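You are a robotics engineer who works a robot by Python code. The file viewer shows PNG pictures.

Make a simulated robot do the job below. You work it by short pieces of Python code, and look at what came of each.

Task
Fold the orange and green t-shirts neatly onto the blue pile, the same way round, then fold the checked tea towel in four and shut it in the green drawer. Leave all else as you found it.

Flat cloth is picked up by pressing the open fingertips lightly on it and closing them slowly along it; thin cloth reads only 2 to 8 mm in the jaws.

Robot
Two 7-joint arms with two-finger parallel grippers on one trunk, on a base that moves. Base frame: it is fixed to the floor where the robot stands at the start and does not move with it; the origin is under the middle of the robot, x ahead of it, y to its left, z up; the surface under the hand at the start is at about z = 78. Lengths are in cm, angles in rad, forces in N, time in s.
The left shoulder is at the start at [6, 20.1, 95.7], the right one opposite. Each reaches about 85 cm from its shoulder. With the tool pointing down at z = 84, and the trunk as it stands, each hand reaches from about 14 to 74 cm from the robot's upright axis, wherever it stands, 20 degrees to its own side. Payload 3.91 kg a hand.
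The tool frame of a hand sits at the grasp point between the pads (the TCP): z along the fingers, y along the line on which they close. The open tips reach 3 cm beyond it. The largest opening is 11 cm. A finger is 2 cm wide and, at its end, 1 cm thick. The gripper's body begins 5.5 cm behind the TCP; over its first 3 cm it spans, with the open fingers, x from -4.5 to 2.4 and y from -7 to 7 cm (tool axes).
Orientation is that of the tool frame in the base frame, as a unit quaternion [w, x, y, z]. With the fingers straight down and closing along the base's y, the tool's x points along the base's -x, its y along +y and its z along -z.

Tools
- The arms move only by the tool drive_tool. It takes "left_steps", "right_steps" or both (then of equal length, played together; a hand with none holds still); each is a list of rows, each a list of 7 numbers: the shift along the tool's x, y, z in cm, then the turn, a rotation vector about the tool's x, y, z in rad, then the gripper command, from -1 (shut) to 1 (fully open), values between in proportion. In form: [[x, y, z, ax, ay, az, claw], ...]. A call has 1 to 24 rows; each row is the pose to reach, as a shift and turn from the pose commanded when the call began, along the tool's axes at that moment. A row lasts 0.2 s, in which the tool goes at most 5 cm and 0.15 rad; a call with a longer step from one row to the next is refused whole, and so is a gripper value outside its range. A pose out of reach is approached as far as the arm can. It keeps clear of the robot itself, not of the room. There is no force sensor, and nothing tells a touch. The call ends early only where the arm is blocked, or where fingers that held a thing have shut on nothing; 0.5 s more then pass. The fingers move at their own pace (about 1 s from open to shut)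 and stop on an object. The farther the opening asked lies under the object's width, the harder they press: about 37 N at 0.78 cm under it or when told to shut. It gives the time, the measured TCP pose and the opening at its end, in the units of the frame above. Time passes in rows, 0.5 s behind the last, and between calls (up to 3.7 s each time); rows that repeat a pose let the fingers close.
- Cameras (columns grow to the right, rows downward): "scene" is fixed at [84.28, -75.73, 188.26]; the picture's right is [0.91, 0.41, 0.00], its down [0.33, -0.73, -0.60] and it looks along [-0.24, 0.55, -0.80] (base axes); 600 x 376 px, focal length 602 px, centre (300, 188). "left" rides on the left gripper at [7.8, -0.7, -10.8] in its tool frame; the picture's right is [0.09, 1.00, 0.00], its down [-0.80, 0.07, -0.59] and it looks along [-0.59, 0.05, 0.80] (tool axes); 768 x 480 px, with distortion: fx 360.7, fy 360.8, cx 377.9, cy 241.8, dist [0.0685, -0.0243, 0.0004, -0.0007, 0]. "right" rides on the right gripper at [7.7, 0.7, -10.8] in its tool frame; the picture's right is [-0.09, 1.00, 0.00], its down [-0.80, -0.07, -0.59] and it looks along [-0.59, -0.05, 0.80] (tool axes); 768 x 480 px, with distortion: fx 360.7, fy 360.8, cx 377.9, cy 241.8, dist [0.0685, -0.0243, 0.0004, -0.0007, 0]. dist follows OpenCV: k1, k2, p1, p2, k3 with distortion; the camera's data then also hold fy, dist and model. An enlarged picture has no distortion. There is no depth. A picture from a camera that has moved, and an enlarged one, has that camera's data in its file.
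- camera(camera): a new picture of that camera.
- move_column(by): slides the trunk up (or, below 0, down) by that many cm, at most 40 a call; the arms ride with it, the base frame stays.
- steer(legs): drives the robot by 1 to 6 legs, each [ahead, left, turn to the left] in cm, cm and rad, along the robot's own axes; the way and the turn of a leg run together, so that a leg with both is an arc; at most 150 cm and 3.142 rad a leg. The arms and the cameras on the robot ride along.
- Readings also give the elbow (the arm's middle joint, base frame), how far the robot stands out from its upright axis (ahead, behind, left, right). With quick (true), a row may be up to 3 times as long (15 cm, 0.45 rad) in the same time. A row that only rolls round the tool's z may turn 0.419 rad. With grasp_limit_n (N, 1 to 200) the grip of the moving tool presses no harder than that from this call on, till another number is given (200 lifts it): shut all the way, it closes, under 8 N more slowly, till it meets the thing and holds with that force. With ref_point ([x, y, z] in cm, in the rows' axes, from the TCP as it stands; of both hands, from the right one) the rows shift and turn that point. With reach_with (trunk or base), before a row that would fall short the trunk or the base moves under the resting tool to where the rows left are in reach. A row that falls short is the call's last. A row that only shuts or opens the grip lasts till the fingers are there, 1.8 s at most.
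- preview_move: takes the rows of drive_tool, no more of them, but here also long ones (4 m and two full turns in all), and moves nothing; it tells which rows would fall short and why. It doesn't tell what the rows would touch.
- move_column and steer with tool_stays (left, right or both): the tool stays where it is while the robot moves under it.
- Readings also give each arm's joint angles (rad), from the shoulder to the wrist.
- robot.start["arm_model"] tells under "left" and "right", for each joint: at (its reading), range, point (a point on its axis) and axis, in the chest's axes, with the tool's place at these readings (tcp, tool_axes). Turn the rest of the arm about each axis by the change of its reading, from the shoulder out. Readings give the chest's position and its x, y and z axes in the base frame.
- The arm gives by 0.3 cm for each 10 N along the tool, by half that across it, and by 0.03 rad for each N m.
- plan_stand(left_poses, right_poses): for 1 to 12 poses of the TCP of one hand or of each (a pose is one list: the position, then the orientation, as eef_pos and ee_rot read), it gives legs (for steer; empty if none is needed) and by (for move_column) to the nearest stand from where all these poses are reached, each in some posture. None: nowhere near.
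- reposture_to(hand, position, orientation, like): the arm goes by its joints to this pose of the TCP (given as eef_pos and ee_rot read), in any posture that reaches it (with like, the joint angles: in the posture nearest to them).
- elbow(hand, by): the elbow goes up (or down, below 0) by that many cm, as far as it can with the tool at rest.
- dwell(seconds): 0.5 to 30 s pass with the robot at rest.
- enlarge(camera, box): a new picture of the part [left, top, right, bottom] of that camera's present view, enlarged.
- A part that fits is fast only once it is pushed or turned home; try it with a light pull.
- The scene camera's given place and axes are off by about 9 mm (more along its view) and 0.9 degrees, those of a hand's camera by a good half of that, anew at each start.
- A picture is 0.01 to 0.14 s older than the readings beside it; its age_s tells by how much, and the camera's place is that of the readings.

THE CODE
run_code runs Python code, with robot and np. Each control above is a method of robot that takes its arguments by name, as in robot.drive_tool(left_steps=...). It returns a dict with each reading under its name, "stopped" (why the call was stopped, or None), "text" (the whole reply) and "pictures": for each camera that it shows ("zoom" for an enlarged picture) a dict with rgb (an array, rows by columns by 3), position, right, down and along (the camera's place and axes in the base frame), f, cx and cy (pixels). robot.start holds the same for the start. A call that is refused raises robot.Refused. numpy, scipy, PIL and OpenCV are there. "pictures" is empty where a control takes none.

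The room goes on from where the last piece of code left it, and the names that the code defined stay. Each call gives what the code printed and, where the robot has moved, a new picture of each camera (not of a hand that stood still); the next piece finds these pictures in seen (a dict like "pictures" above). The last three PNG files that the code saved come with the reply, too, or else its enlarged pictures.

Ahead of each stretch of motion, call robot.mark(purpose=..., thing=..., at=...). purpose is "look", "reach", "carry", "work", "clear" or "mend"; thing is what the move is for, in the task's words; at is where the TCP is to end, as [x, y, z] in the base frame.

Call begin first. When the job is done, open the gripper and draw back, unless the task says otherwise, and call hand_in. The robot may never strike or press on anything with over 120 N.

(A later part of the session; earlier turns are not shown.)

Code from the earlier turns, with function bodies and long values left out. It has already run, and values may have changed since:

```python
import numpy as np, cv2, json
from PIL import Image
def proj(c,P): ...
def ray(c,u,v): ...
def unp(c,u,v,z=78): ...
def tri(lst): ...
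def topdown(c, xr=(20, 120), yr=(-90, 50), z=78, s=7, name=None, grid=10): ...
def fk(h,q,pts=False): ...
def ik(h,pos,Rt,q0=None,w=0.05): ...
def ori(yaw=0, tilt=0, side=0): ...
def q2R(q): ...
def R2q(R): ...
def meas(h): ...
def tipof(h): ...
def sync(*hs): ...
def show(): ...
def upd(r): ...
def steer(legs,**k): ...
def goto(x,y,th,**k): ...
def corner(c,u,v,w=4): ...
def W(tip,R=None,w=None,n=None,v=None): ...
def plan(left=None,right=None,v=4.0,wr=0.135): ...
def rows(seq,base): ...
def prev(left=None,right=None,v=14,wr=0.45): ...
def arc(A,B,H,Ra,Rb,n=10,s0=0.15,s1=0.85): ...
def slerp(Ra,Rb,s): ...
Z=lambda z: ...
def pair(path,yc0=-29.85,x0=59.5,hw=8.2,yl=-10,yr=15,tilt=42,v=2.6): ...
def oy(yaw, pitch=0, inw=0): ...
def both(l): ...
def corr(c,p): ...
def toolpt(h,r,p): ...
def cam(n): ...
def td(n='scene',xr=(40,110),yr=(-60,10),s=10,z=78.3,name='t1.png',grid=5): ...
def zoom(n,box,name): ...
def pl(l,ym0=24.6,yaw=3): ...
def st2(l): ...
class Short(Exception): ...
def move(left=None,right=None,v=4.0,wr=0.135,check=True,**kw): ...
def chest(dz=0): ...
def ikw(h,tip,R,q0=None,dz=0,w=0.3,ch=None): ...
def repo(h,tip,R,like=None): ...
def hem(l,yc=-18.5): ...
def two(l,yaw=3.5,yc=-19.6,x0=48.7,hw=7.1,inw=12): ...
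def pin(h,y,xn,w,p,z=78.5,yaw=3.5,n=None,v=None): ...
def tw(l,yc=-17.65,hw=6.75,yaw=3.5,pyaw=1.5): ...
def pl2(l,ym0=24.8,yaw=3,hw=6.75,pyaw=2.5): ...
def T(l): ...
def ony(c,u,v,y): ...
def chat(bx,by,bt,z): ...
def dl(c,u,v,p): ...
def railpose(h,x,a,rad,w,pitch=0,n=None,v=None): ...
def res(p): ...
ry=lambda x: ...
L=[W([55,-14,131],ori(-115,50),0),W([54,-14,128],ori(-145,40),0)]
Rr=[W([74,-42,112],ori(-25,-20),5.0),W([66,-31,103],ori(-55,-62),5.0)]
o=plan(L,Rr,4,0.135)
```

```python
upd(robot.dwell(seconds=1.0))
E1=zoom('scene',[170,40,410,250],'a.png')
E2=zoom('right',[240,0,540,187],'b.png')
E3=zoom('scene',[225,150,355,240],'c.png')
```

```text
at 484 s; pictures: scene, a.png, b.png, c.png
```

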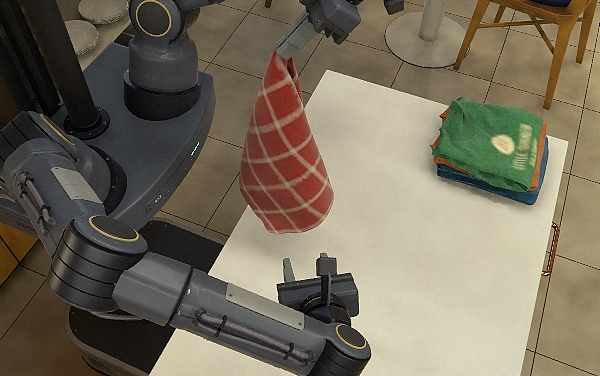

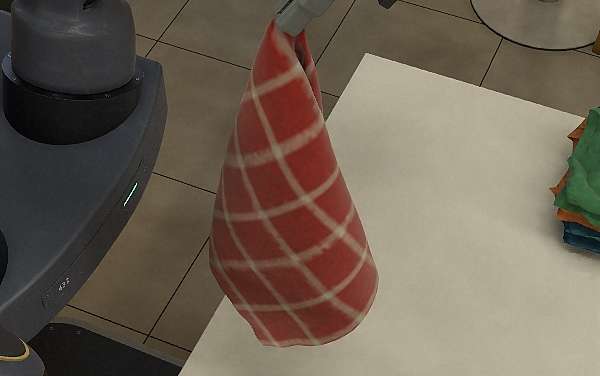

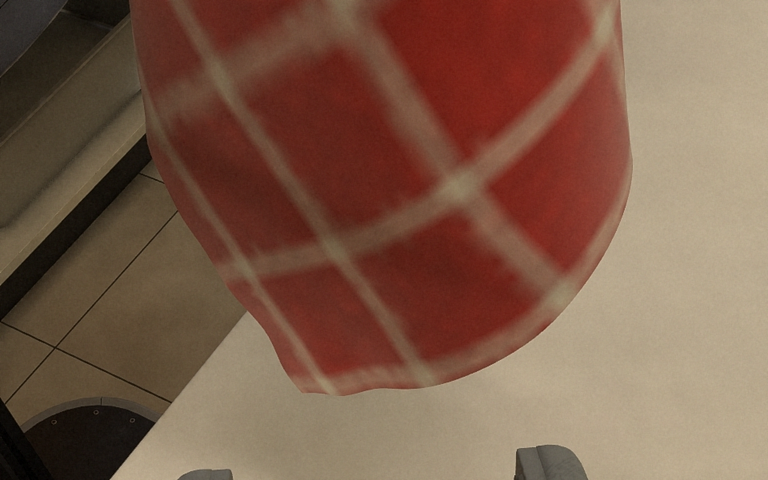

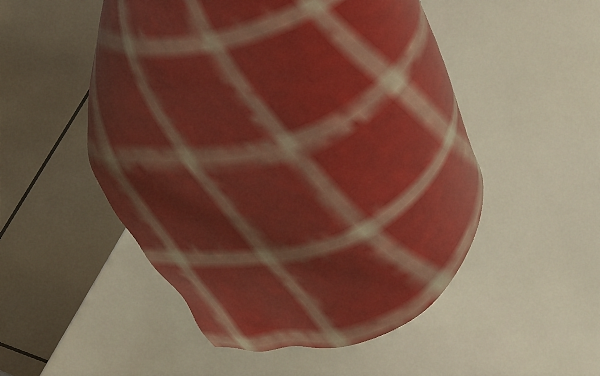

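```python
for nm,a,b in (('corner',(215,346),(301,392)),('s1 end',(250,350),(333,394)),('s2 end',(340,346),(428,386)),('s3 end',(448,285),(572,302)),('x s3',(364,233),(460,187)),('x s2',(264,259),(338,252)),('x s1',(175,260),(243,270)),('x s4',(450,127),(608,30)),('x2 s3',(287,150),(345,15)),('x2 s2',(188,159),(220,75))):
    print(nm,T([(E3,)+a,(E2,)+b]))
```

```text
corner (array([ 52.2, -17.3,  82.6]), array([0.12, 0.12]))
s1 end (array([ 54.2, -17.4,  83.8]), array([0.1, 0.1]))
s2 end (array([ 58.7, -16.6,  86.2]), array([0.04, 0.04]))
s3 end (array([ 63.1, -14.2,  91. ]), array([0.11, 0.11]))
x s3 (array([ 59.9, -16.8,  96.6]), array([0.05, 0.05]))
x s2 (array([ 55.1, -17.2,  92.1]), array([0.06, 0.06]))
x s1 (array([ 50.4, -17.5,  89.4]), array([0.05, 0.05]))
x s4 (array([ 61.7, -11.5,  99. ]), array([0.13, 0.13]))
x2 s3 (array([ 56.3, -17.2, 101.1]), array([0.04, 0.04]))
x2 s2 (array([ 51.5, -17.5,  98.1]), array([0.02, 0.02]))
at 484 s; pictures: none, as the robot has not moved
```

```python
robot.mark(purpose='mend',thing='checked tea towel',at=[58,-27,91])
L=[W([61,-15,125.5],ori(-140,42),0,v=1.6),W([61,-12.5,121],ori(-138,42),0,v=1.4),W([61,-3,112.5],ori(-135,42),0,v=1.6)]
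Rr=[W([64,-32,99],ori(-28,-35),4),W([62,-30,95],ori(0,-8),3.6),W([58,-25,89],ori(30,15),3.6)]
prev(left=L,right=Rr)
move(left=L,right=Rr); show()
```

```text
every row is in reach
left 20 rows; err [-0.07  0.23 -0.02] [-0.    -0.002  0.003] w 0.27
right 20 rows; err [-0.03  0.15 -0.07] [-0.     0.002  0.003] w 3.78
left tip [ 60.94  -2.77 112.48] z [-0.47 -0.47 -0.74] w 0.27 q [0.41, 0.803, 0.799, 1.201, -0.211, 1.765, -1.941] elb [42.8, 19.7, 132.9]
right tip [ 57.97 -24.85  88.93] z [ 0.22  0.13 -0.97] w 3.78 q [-0.117, 0.775, 0.168, 2.093, -1.332, 0.391, 0.955] elb [45.2, -43.4, 137.8]
base [15.21, -17.98, 0.016] chest [15.46, -18.03, 114.2] out [63.0, 29.0, 45.0, 33.0] t 488.5 stopped None
at 488 s; pictures: scene, right, left
```

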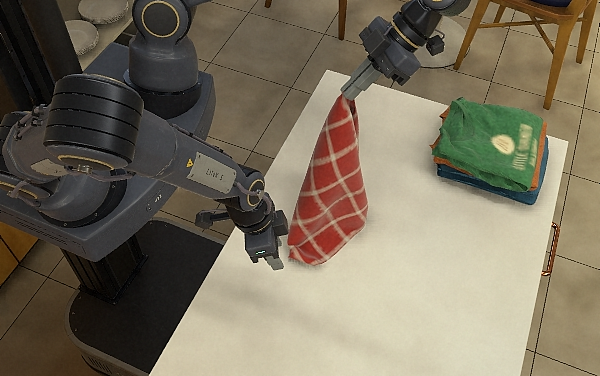

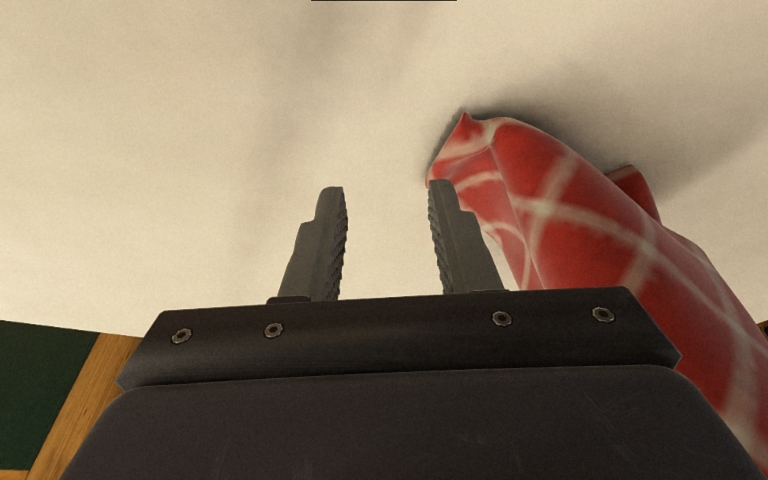

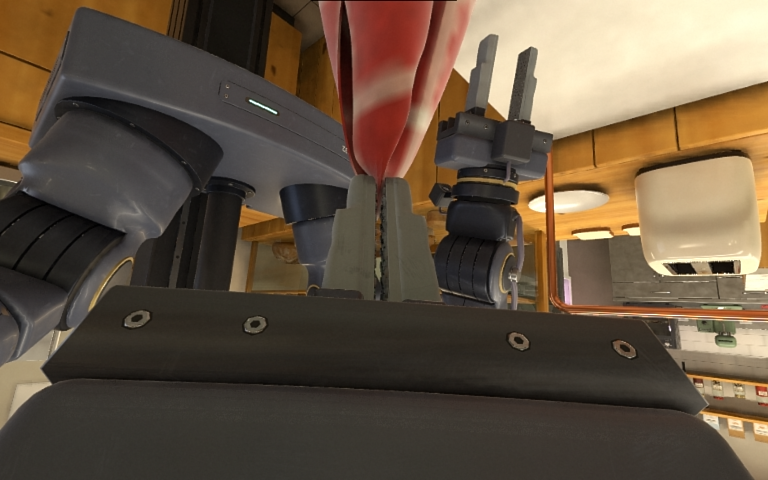

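```python
F1=zoom('scene',[260,190,390,280],'a.png')
F2=zoom('right',[400,80,680,255],'b.png')
F3=zoom('scene',[250,80,420,280],'c.png')
```

```text
at 489 s; pictures: a.png, b.png, c.png
```

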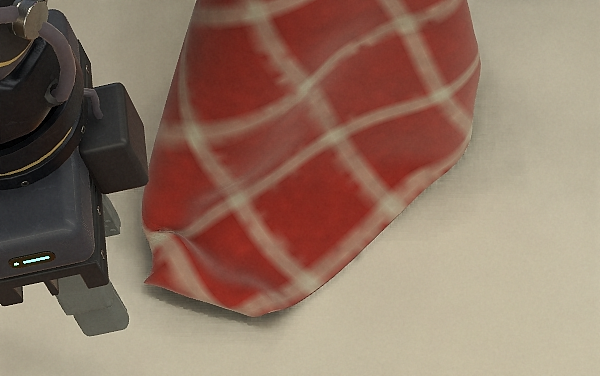

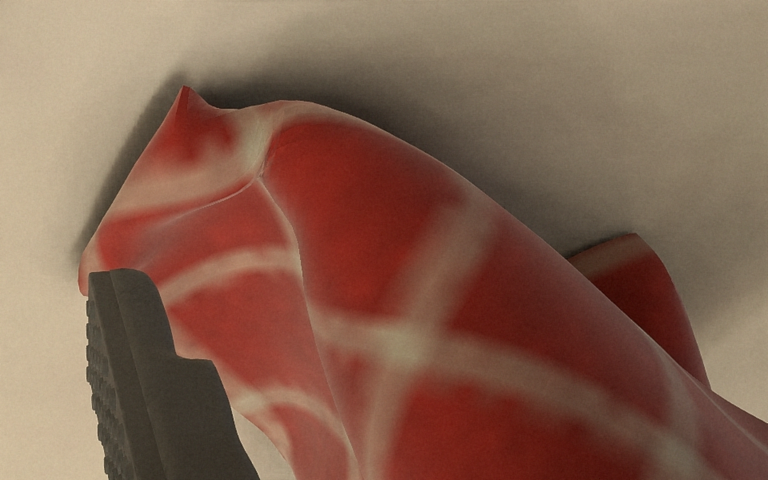

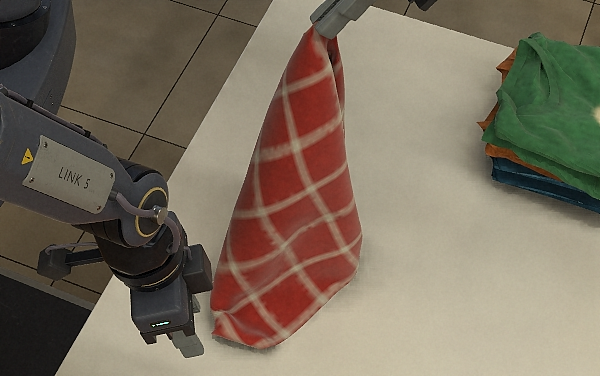

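```python
print('corner2',unp(F2,637,235,78.4),'tip',T([(F1,146,283),(F2,186,87)]))
robot.mark(purpose='mend',thing='checked tea towel',at=[62,9,115])
L=[W([61,-8,120],ori(-135,42),0,v=2),W([61,-11,126],ori(-135,42),0,v=1.6)]
move(left=L); show()
F1=zoom('scene',[250,170,380,270],'a.png')
F2=zoom('right',[380,60,700,260],'b.png')
```

```text
corner2 [55.59790155 -3.94029866 78.4       ] tip (array([ 57.2, -18.8,  78.6]), array([0.04, 0.04]))
left 10 rows; err [-0.08  0.21 -0.01] [ 0.002 -0.002  0.001] w 0.27
left tip [ 60.93 -10.79 125.99] z [-0.47 -0.47 -0.74] w 0.27 q [0.103, 0.778, 0.831, 0.885, -0.106, 1.983, -1.662] elb [44.3, 13.1, 136.0]
right tip [ 58.01 -24.86  88.95] z [ 0.22  0.13 -0.97] w 3.78 q [-0.115, 0.775, 0.169, 2.091, -1.328, 0.393, 0.953] elb [45.2, -43.4, 137.8]
base [15.21, -17.98, 0.016] chest [15.47, -18.07, 114.2] out [63.0, 29.0, 39.0, 33.0] t 491.4 stopped None
at 492 s; pictures: scene, left, a.png, b.png
```

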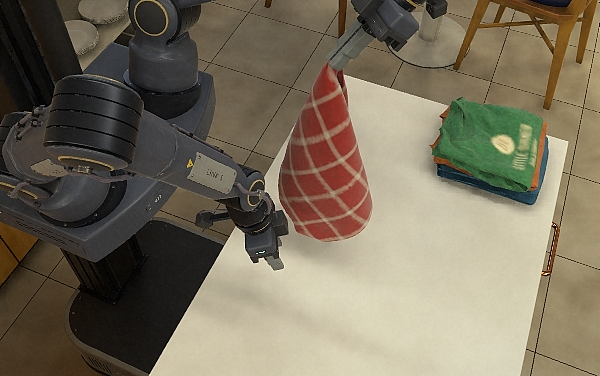

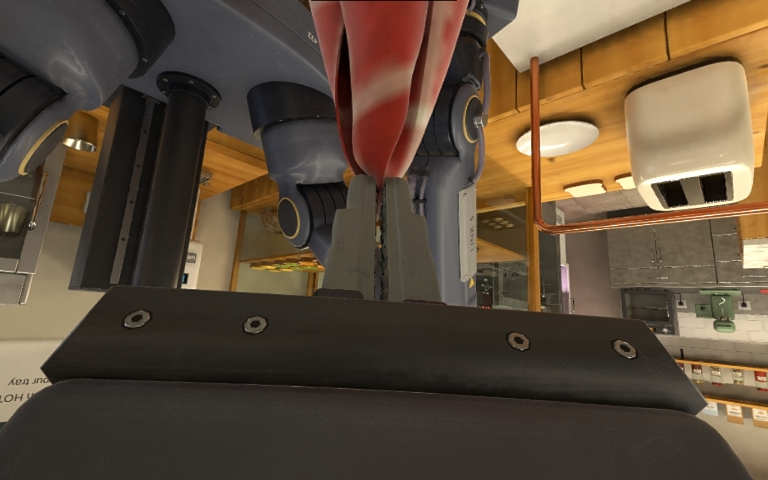

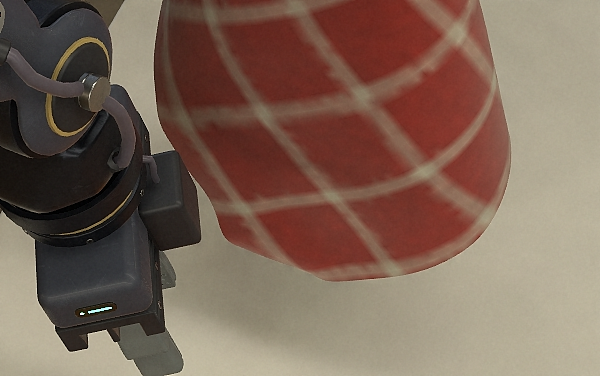

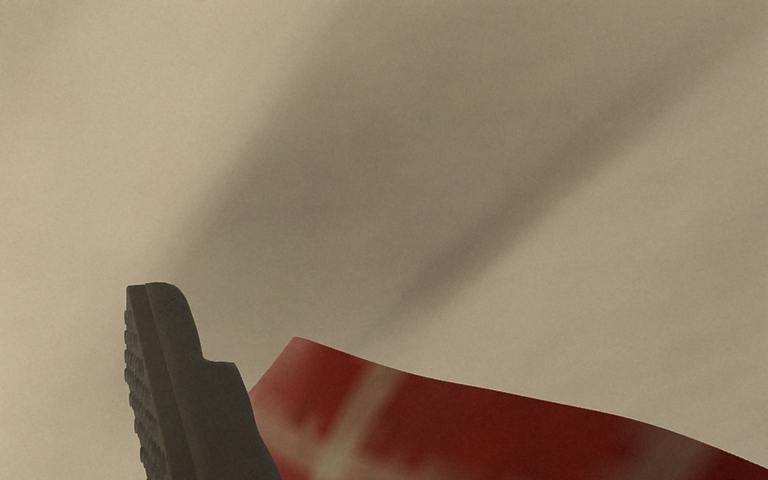

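```python
print(T([(F1,225,240),(F2,295,338)]),T([(F1,243,207),(F2,330,460)]))
print(np.round(unp(F1,325,280,82),1),np.round(unp(F1,325,280,83),1),np.round(unp(F1,395,275,84),1))
F3=zoom('scene',[280,205,340,245],'c.png')
F4=zoom('right',[470,180,570,260],'b.png')
```

```text
(array([ 57.9, -17.2,  85.8]), array([0.15, 0.15])) (array([ 58.7, -16.5,  88.8]), array([0.04, 0.04]))
[ 62.9 -14.8  82. ] [ 63.1 -15.4  83. ] [ 66.5 -14.1  84. ]
at 495 s; pictures: c.png, b.png
```

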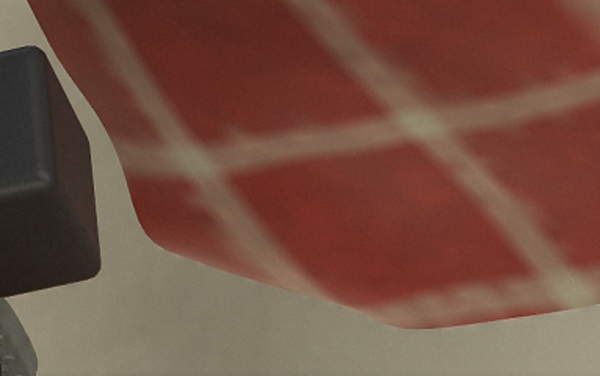

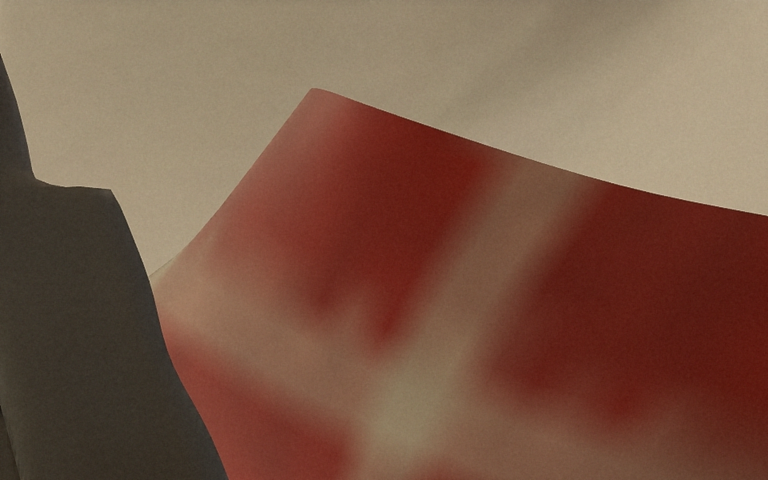

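```python
robot.mark(purpose='mend',thing='checked tea towel',at=[62,-21,128])
Rl=ori(-135,42)
L=[W([61,-15,122.5],Rl,0,v=1.3),W([61,-26,116.5],Rl,0,v=1.5)]
Rr=[W([56,-34,90],ori(30,15),3.6),W([55,-43,90],ori(30,15),3.6)]
prev(left=L+[W([61,-22,126],Rl,0,v=1.6)],right=Rr)
move(left=L,right=Rr)
Image.fromarray(cam('right')['rgb']).save('c.png')
move(left=[W([61,-23,126],Rl,0,v=1.6)]); show()
F1=zoom('scene',[220,190,350,290],'a.png')
F2=zoom('right',[400,100,720,300],'b.png')
```

```text
every row is in reach
left 14 rows; err [-0.02  0.14 -0.02] [ 0.002 -0.002  0.001] w 0.27
right 14 rows; err [ 0.    0.07 -0.03] [0.001 0.003 0.003] w 3.78
left 7 rows; err [-0.01  0.19  0.1 ] [-0.    -0.002  0.003] w 0.27
left tip [ 61.   -22.81 126.1 ] z [-0.47 -0.47 -0.74] w 0.27 q [-0.166, 0.913, 0.794, 0.754, -0.119, 1.89, -1.51] elb [47.19, 5.6, 135.1]
right tip [ 54.99 -42.93  89.97] z [ 0.22  0.13 -0.97] w 3.78 q [0.513, 0.504, 0.262, 2.218, -1.08, 0.298, 0.173] elb [36.1, -55.5, 139.3]
base [15.21, -17.98, 0.016] chest [15.45, -18.16, 114.2] out [63.0, 29.0, 31.0, 45.0] t 501.1 stopped None
at 501 s; pictures: scene, right, left, c.png, a.png, b.png
```

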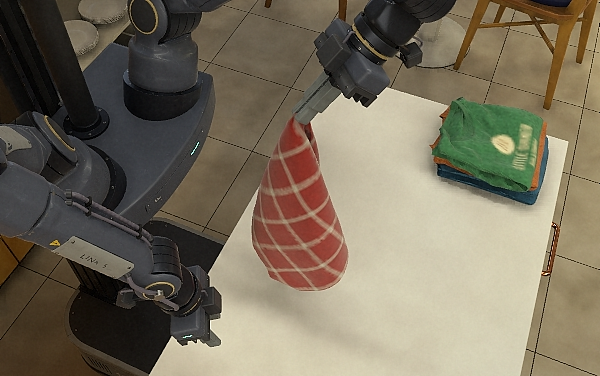

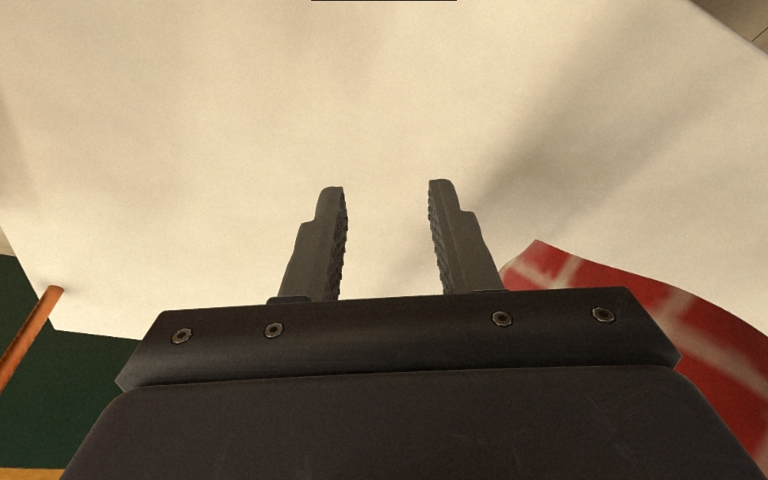

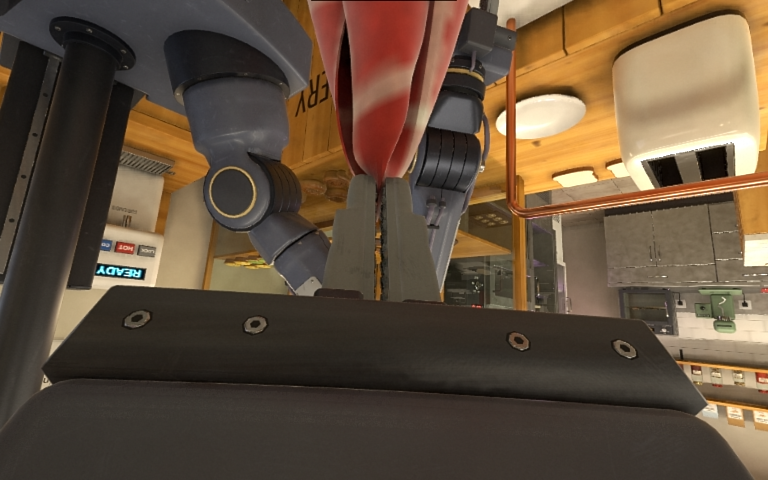

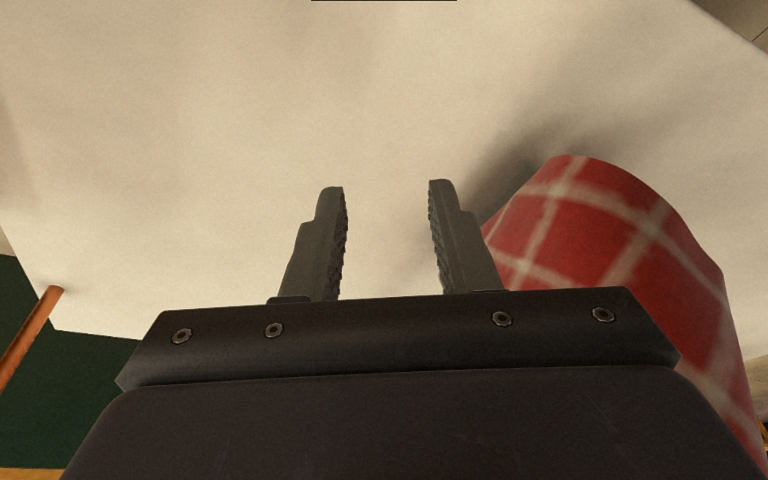

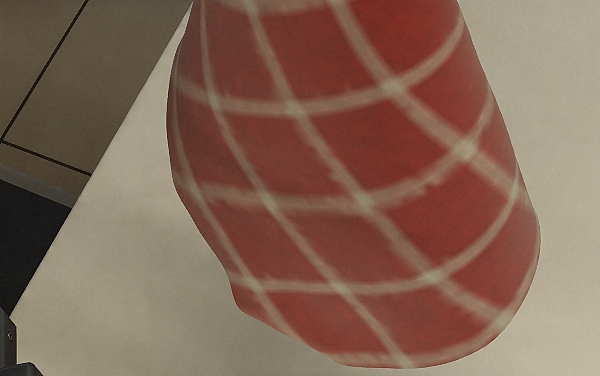

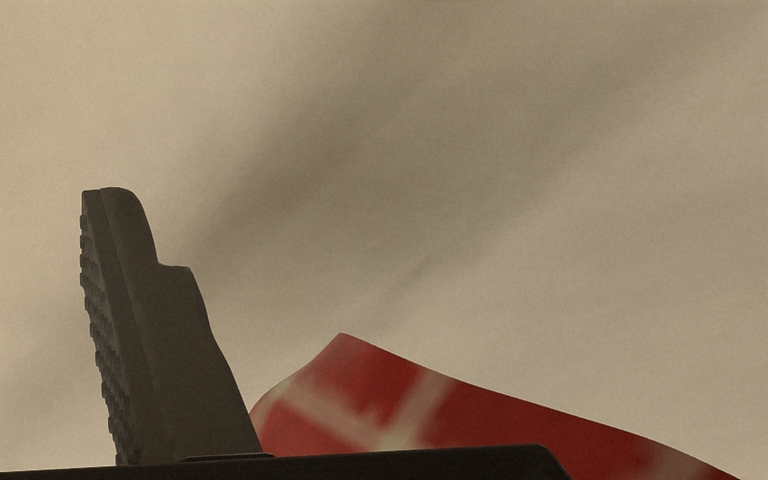

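```python
robot.mark(purpose='reach',thing='checked tea towel',at=[59,-30,88])
L=[W([62,-19,121.5],ori(-130,42),0,v=1.4),W([62.5,-11,115.5],ori(-120,42),0,v=1.6),W([63,-3,107.5],ori(-110,42),0,v=1.8)]
Rr=[W([56,-40,90],ori(22,15),3.4),W([58,-35,88],ori(12,14),3.4),W([60,-29,85.5],ori(3,12),3.4)]
prev(left=L,right=Rr)
move(left=L,right=Rr); show()
F1=zoom('scene',[240,190,400,300],'a.png')
F2=zoom('right',[380,30,700,230],'b.png')
```

```text
every row is in reach
left 19 rows; err [-0.02  0.17  0.01] [-0.003 -0.002 -0.002] w 0.27
right 19 rows; err [ 0.05  0.1  -0.03] [-0.003 -0.003 -0.002] w 3.48
left tip [ 62.98  -2.83 107.52] z [-0.23 -0.63 -0.74] w 0.27 q [0.548, 0.74, 0.74, 1.415, -0.112, 1.361, -1.761] elb [39.9, 22.2, 133.7]
right tip [ 60.06 -28.91  85.47] z [ 0.21  0.01 -0.98] w 3.48 q [-0.182, 0.867, -0.009, 2.009, -1.314, 0.379, 1.372] elb [47.0, -40.8, 136.4]
base [15.21, -17.98, 0.016] chest [15.47, -18.03, 114.26] out [58.0, 29.0, 48.0, 30.0] t 506.4 stopped None
at 507 s; pictures: scene, right, left, a.png, b.png
```

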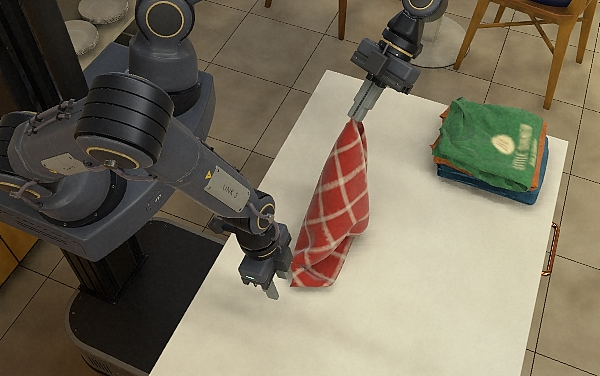

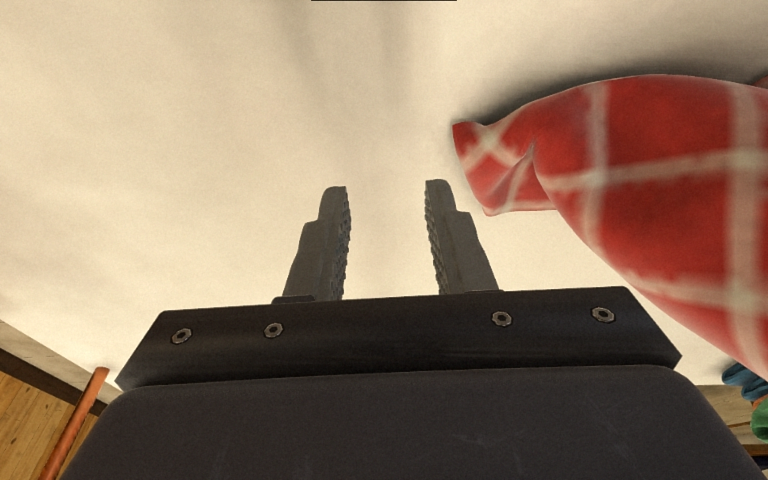

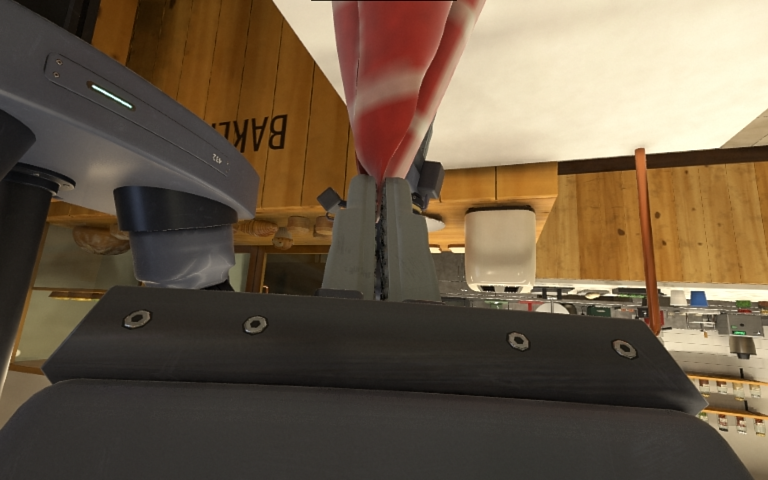

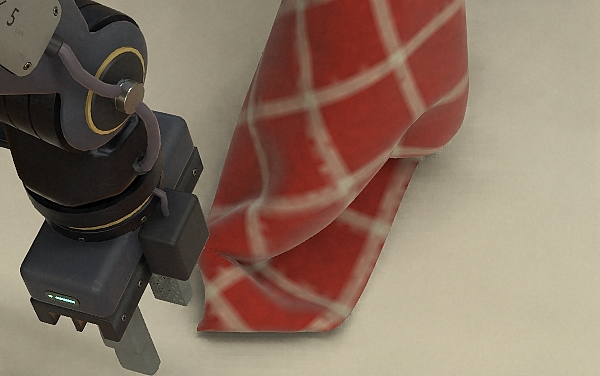

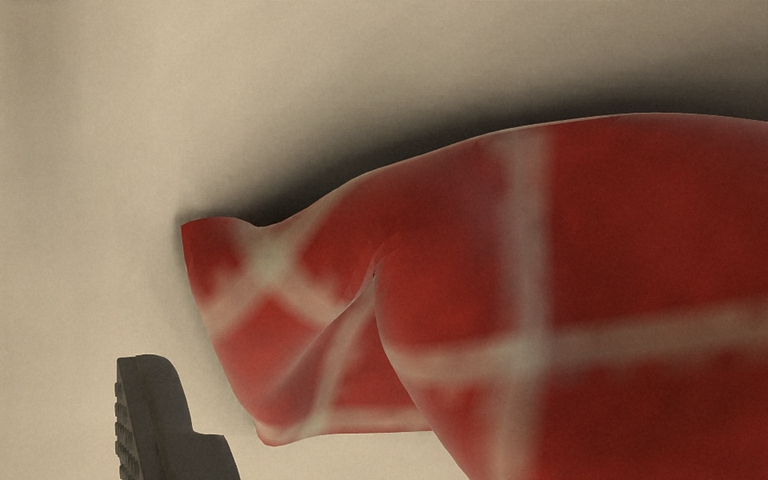

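```python
A_=T([(F1,198,331),(F2,182,225)]); B_=T([(F1,347,320),(F2,268,443)]); print(A_,B_)
print('cross',T([(F1,213,287),(F2,270,265)]),'ridge',T([(F1,257,258),(F2,376,275)]))
print('mid',np.round(unp(F1,270,332,78.5),1),np.round(unp(F2,215,345,78.5),1))
cr=cam('right'); print('corner2?',np.round(unp(cr,762,78,78.4),1))
```

```text
(array([ 60.4, -24.7,  78.6]), array([0.07, 0.07])) (array([ 68.1, -20.8,  78.7]), array([0.42, 0.42]))
cross (array([ 60.4, -22.8,  80.5]), array([0.23, 0.23])) ridge (array([ 61.7, -19.5,  79.2]), array([0.38, 0.38]))
mid [ 64.3 -22.9  78.5] [ 64.2 -23.4  78.5]
corner2? [58.5 -8.7 78.4]
at 507 s; pictures: none, as the robot has not moved
```

```python
def pinch_wps(edge,nrm_deg,R,w0=3.2,z0=78.15,side=8,nclose=9,gap=0.3,hover=3.5):
    n=np.array([np.cos(np.radians(nrm_deg)),np.sin(np.radians(nrm_deg))]); inner=np.array(edge)+n*(w0-gap); s=np.sin(np.radians(side))
    P=lambda w,dz=0:[*(inner-n*w/2),z0+w/2*s+dz]
    app=[W(P(w0,hover),R,w0),W(P(w0),R,w0,n=3)]
    cl=[W(P(w0*(1-k/nclose)),R,w0*(1-k/nclose),n=1) for k in range(1,nclose+1)]+[W(P(0),R,0,n=3)]
    return app,cl
app,clo=pinch_wps([63.9,-23.1],116,ori(26,8,8),w0=3.3,z0=78.1)
robot.mark(purpose='reach',thing='checked tea towel',at=[62.5,-21,81])
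move(right=app); Image.fromarray(cam('right')['rgb']).save('c.png')
move(right=clo); show()
F2=zoom('right',[290,110,490,235],'b.png')
```

```text
right 7 rows; err [0.06 0.09 0.12] [-0.003 -0.    -0.001] w 3.48
right 12 rows; err [0.06 0.07 0.16] [-0.003 -0.001  0.005] w 0.24
left tip [ 62.93  -2.86 107.52] z [-0.23 -0.63 -0.74] w 0.27 q [0.55, 0.738, 0.74, 1.417, -0.112, 1.36, -1.763] elb [39.9, 22.2, 133.7]
right tip [ 62.65 -20.34  78.26] z [ 0.06  0.18 -0.98] w 0.24 q [0.033, 1.194, 0.288, 1.677, -1.129, 0.489, 0.672] elb [53.1, -42.8, 125.6]
base [15.21, -17.98, 0.016] chest [15.47, -18.02, 114.28] out [58.0, 29.0, 48.0, 32.0] t 511.1 stopped None
at 511 s; pictures: scene, right, c.png, b.png
```

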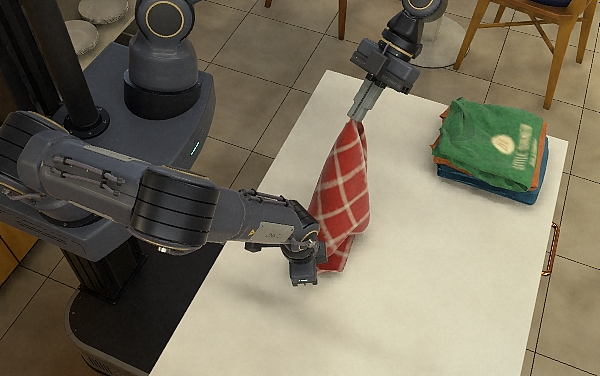

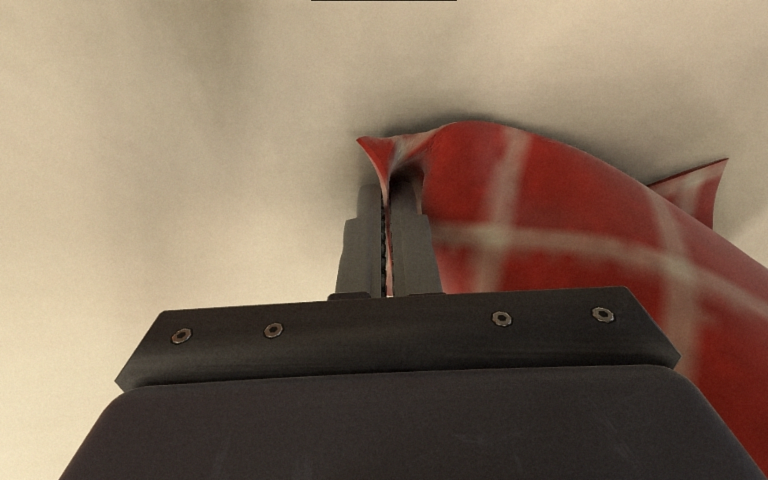

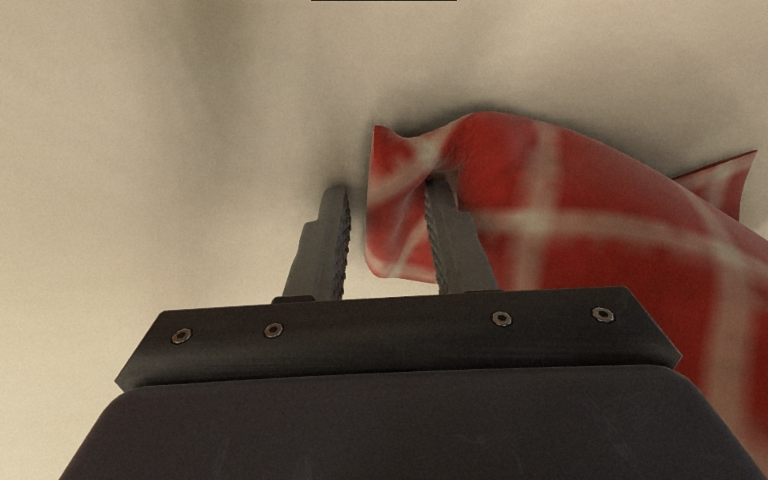

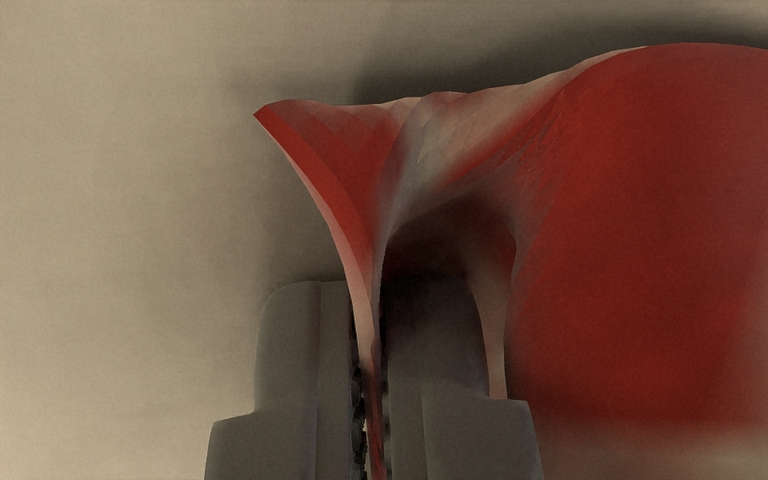

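```python
cr=cam('right'); print('corner2',np.round(unp(cr,728,158,78.4),1),np.round(unp(cr,652,185,78.4),1),np.round(unp(cr,712,228,78.4),1))
robot.mark(purpose='work',thing='checked tea towel',at=[66,-38,106])
L=[W([65,-3,106],ori(-105,42),0,v=1.5),W([71,-3,101],ori(-92,42),0,v=1.8),W([75,-5,94],ori(-82,40),0,v=1.8)]
Rr=[W([62.8,-23,85],ori(30,8,5),0,v=2),W([64.5,-31,95],ori(45,10),0,v=2.5),W([66,-38,103],ori(60,12),0,v=2.5)]
prev(left=L,right=Rr)
move(left=L,right=Rr); show()
F1=zoom('scene',[220,130,440,300],'a.png')
```

```text
corner2 [55.5 -5.5 78.4] [57.8 -7.9 78.4] [58.9 -1.3 78.4]
every row is in reach
left 15 rows; err [-0.11  0.16  0.02] [0.001 0.003 0.001] w 0.27
right 15 rows; err [0.07 0.09 0.01] [-0.005  0.001 -0.003] w 0.24
left tip [74.88 -4.84 94.02] z [ 0.09 -0.64 -0.77] w 0.27 q [0.442, 1.028, 0.552, 1.271, -0.147, 0.89, -1.513] elb [46.7, 20.2, 126.4]
right tip [ 66.07 -37.93 103.  ] z [ 0.1   0.17 -0.98] w 0.24 q [0.567, 0.606, 0.794, 1.674, -0.716, 1.044, -0.553] elb [38.1, -57.1, 136.8]
base [15.21, -17.98, 0.016] chest [15.49, -18.09, 114.2] out [65.0, 29.0, 46.0, 47.0] t 515.1 stopped None
at 515 s; pictures: scene, right, left, a.png
```

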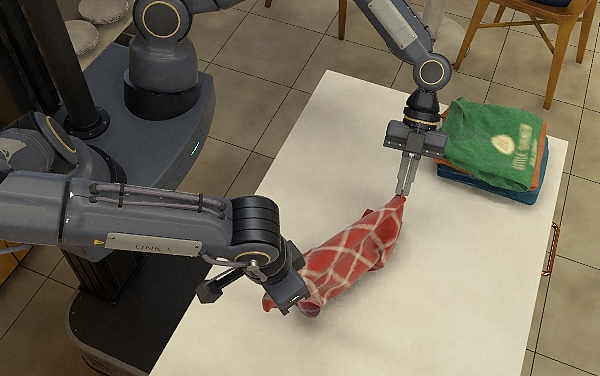

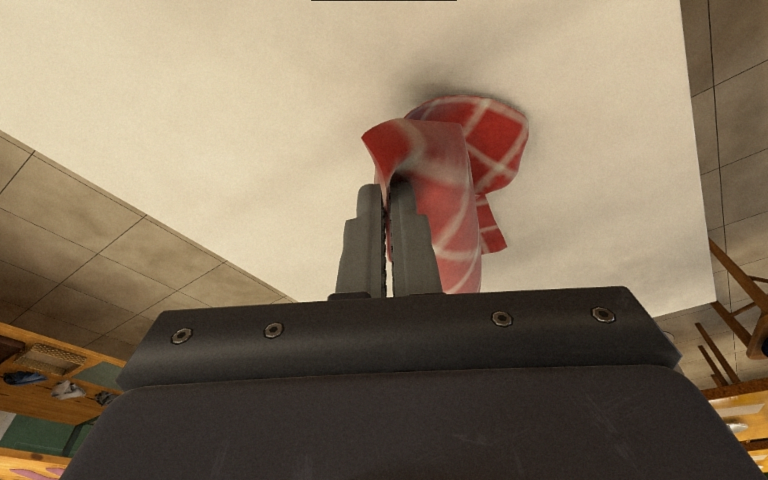

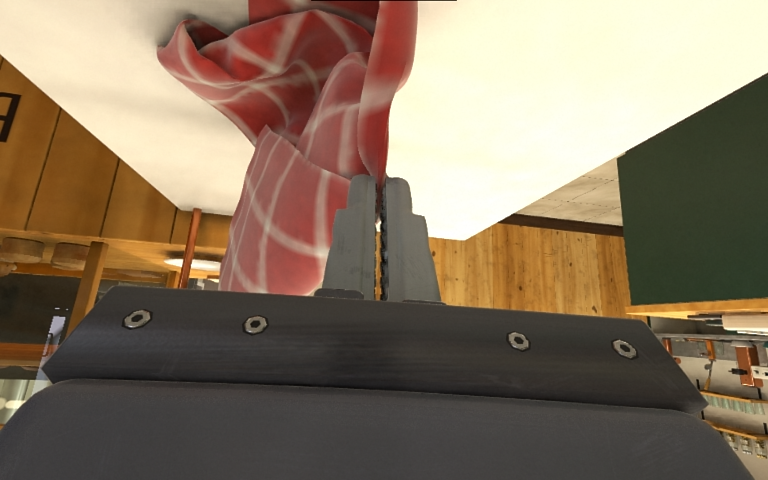

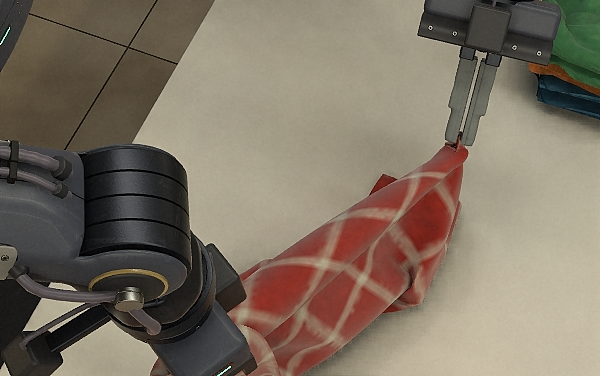

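```python
G1=zoom('right',[340,80,580,300],'a.png')
G2=zoom('left',[130,0,450,300],'b.png')
G3=zoom('scene',[240,180,430,330],'c.png')
```

```text
at 516 s; pictures: a.png, b.png, c.png
```

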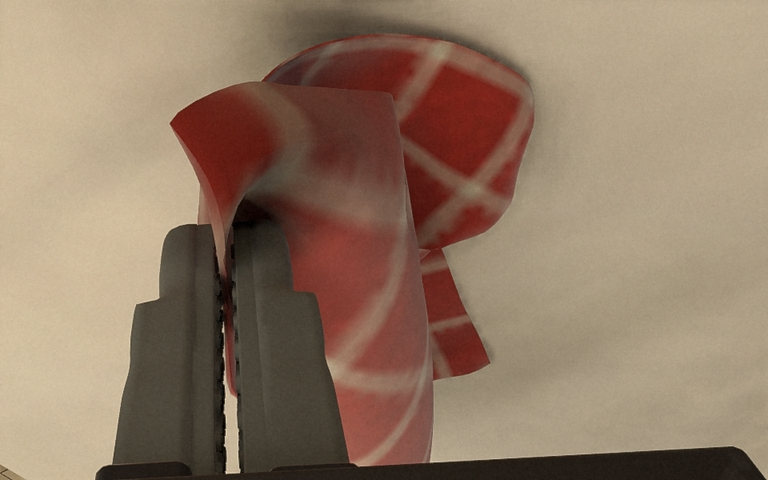

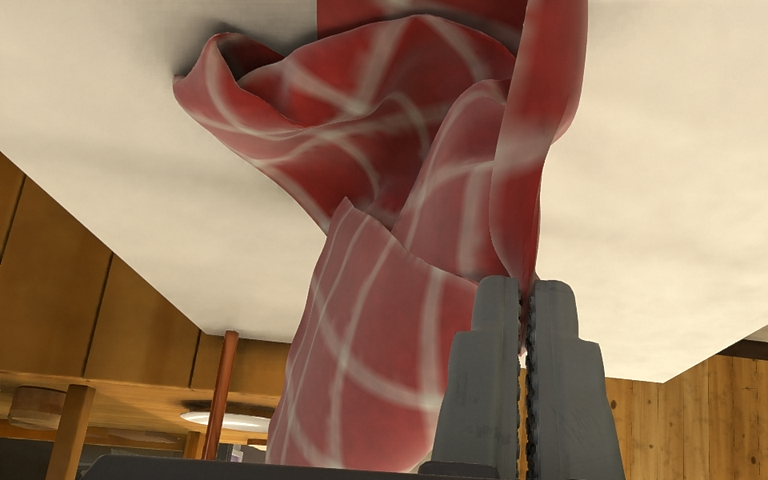

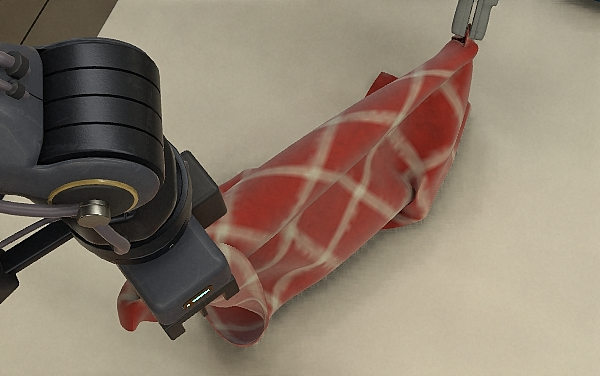

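```python
print(np.round(unp(G1,490,362,78.4),1),np.round(unp(G1,530,95,80),1),np.round(unp(G2,175,78,78.4),1),np.round(unp(G2,225,35,78.4),1))
robot.mark(purpose='mend',thing='checked tea towel',at=[60,-2,125])
L=[W([70,-4,106],ori(-86,42),0,v=2.5),W([61,-3,123],ori(-90,45),0,v=2.5)]
Rr=[W([65,-36,108],ori(65,18),0),W([60,-36,118],ori(75,30),0)]
prev(left=L,right=Rr)
move(left=L,right=Rr); show()
G3=zoom('scene',[200,60,420,330],'c.png')
```

```text
[67.3 -0.3 78.4] [ 58.3 -20.9  80. ] [ 58.8 -19.1  78.4] [ 62.1 -15.4  78.4]
every row is in reach
left 14 rows; err [-0.11  0.13  0.03] [ 0.    -0.002  0.006] w 0.27
right 14 rows; err [ 0.08  0.15 -0.03] [-0.007  0.003  0.002] w 0.24
left tip [ 60.91  -2.87 123.03] z [ 0.01 -0.71 -0.71] w 0.27 q [0.639, 0.36, 0.822, 1.45, 0.175, 1.386, -1.47] elb [30.0, 19.8, 141.5]
right tip [ 60.07 -35.87 117.96] z [ 0.13  0.48 -0.87] w 0.24 q [1.014, 0.325, 1.248, 1.663, -0.199, 1.21, -1.07] elb [27.6, -57.6, 141.1]
base [15.21, -17.98, 0.016] chest [15.38, -18.09, 114.14] out [52.0, 29.0, 45.0, 47.0] t 519.3 stopped None
at 519 s; pictures: scene, right, left, c.png
```

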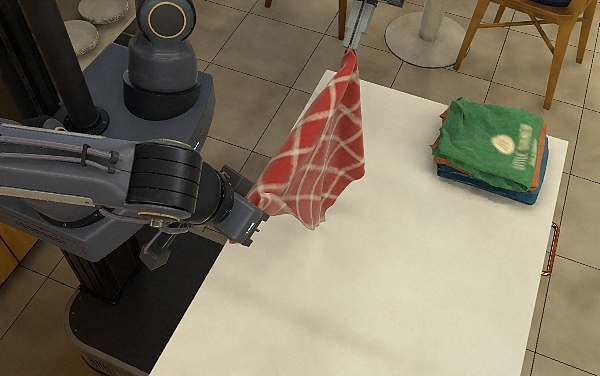

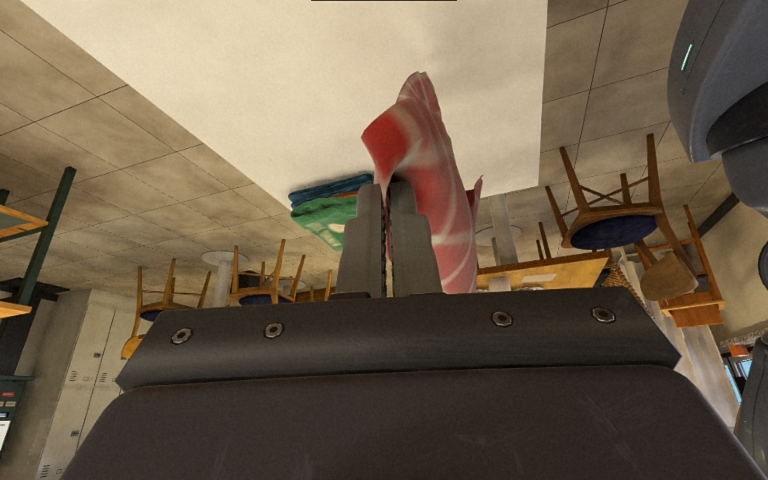

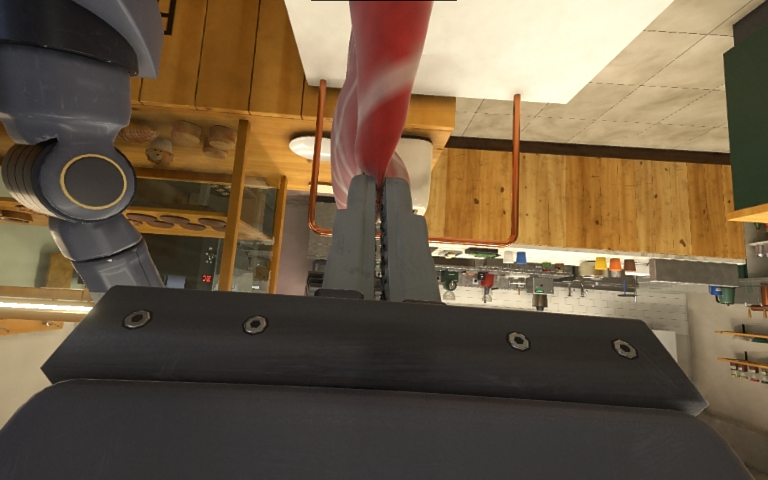

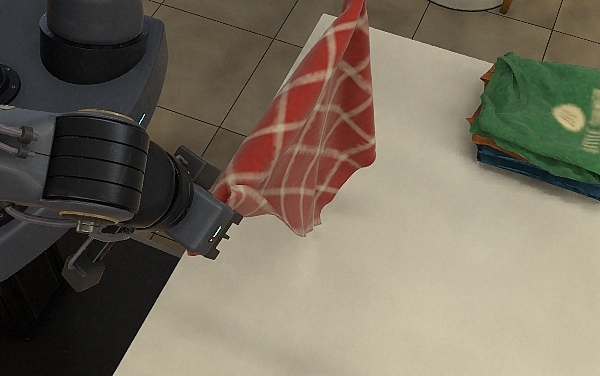

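```python
G3=zoom('scene',[275,165,375,240],'a.png')
G1=zoom('right',[370,55,470,125],'b.png')
G2=zoom('right',[430,150,530,220],'c.png')
```

```text
at 523 s; pictures: a.png, b.png, c.png
```

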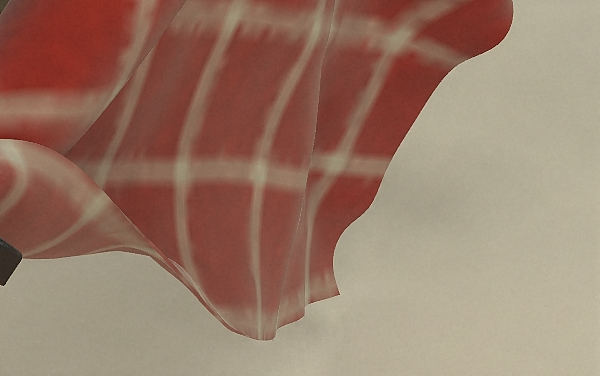

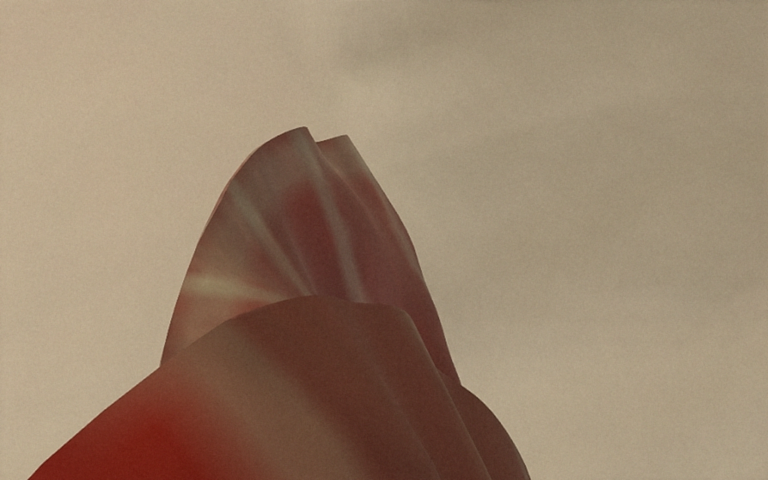

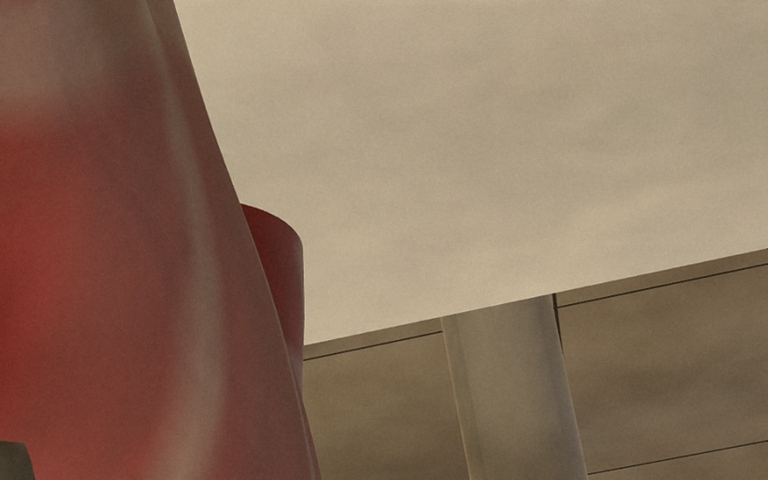

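```python
print(T([(G3,340,295),(G1,346,135)]),T([(G3,270,340),(G1,305,127)]))
robot.mark(purpose='mend',thing='checked tea towel',at=[80,-2,104])
L=[W([65,-3,120],ori(-86,45),0,v=1.5),W([72,-3,115.5],ori(-78,45),0,v=1.6),W([80,-3,107],ori(-66,45),0,v=1.8)]
Rr=[W([64,-36,115],ori(73,30),0),W([71,-36,110.5],ori(68,30),0),W([79,-36,102],ori(62,30),0)]
prev(left=L,right=Rr)
move(left=L,right=Rr); show()
G3=zoom('scene',[260,150,460,300],'c.png')
```

```text
(array([62.3, -7. , 78.5]), array([0.03, 0.03])) (array([ 62.1, -14.8,  86.4]), array([0.26, 0.26]))
every row is in reach
left 17 rows; err [-0.07  0.16 -0.  ] [ 0.002  0.    -0.002] w 0.24
right 17 rows; err [0.01 0.1  0.01] [-0.007 -0.002  0.001] w 0.24
left tip [ 79.93  -2.84 107.  ] z [ 0.29 -0.65 -0.71] w 0.24 q [0.408, 0.843, 0.576, 1.189, -0.031, 0.918, -1.272] elb [43.7, 19.7, 132.0]
right tip [ 79.02 -35.91 102.  ] z [ 0.24  0.44 -0.87] w 0.24 q [0.538, 0.911, 0.817, 1.243, -0.607, 0.983, -0.857] elb [44.9, -57.6, 129.0]
base [15.21, -17.98, 0.016] chest [15.51, -18.09, 114.24] out [68.0, 29.0, 45.0, 48.0] t 527.0 stopped None
at 527 s; pictures: scene, right, left, c.png
```

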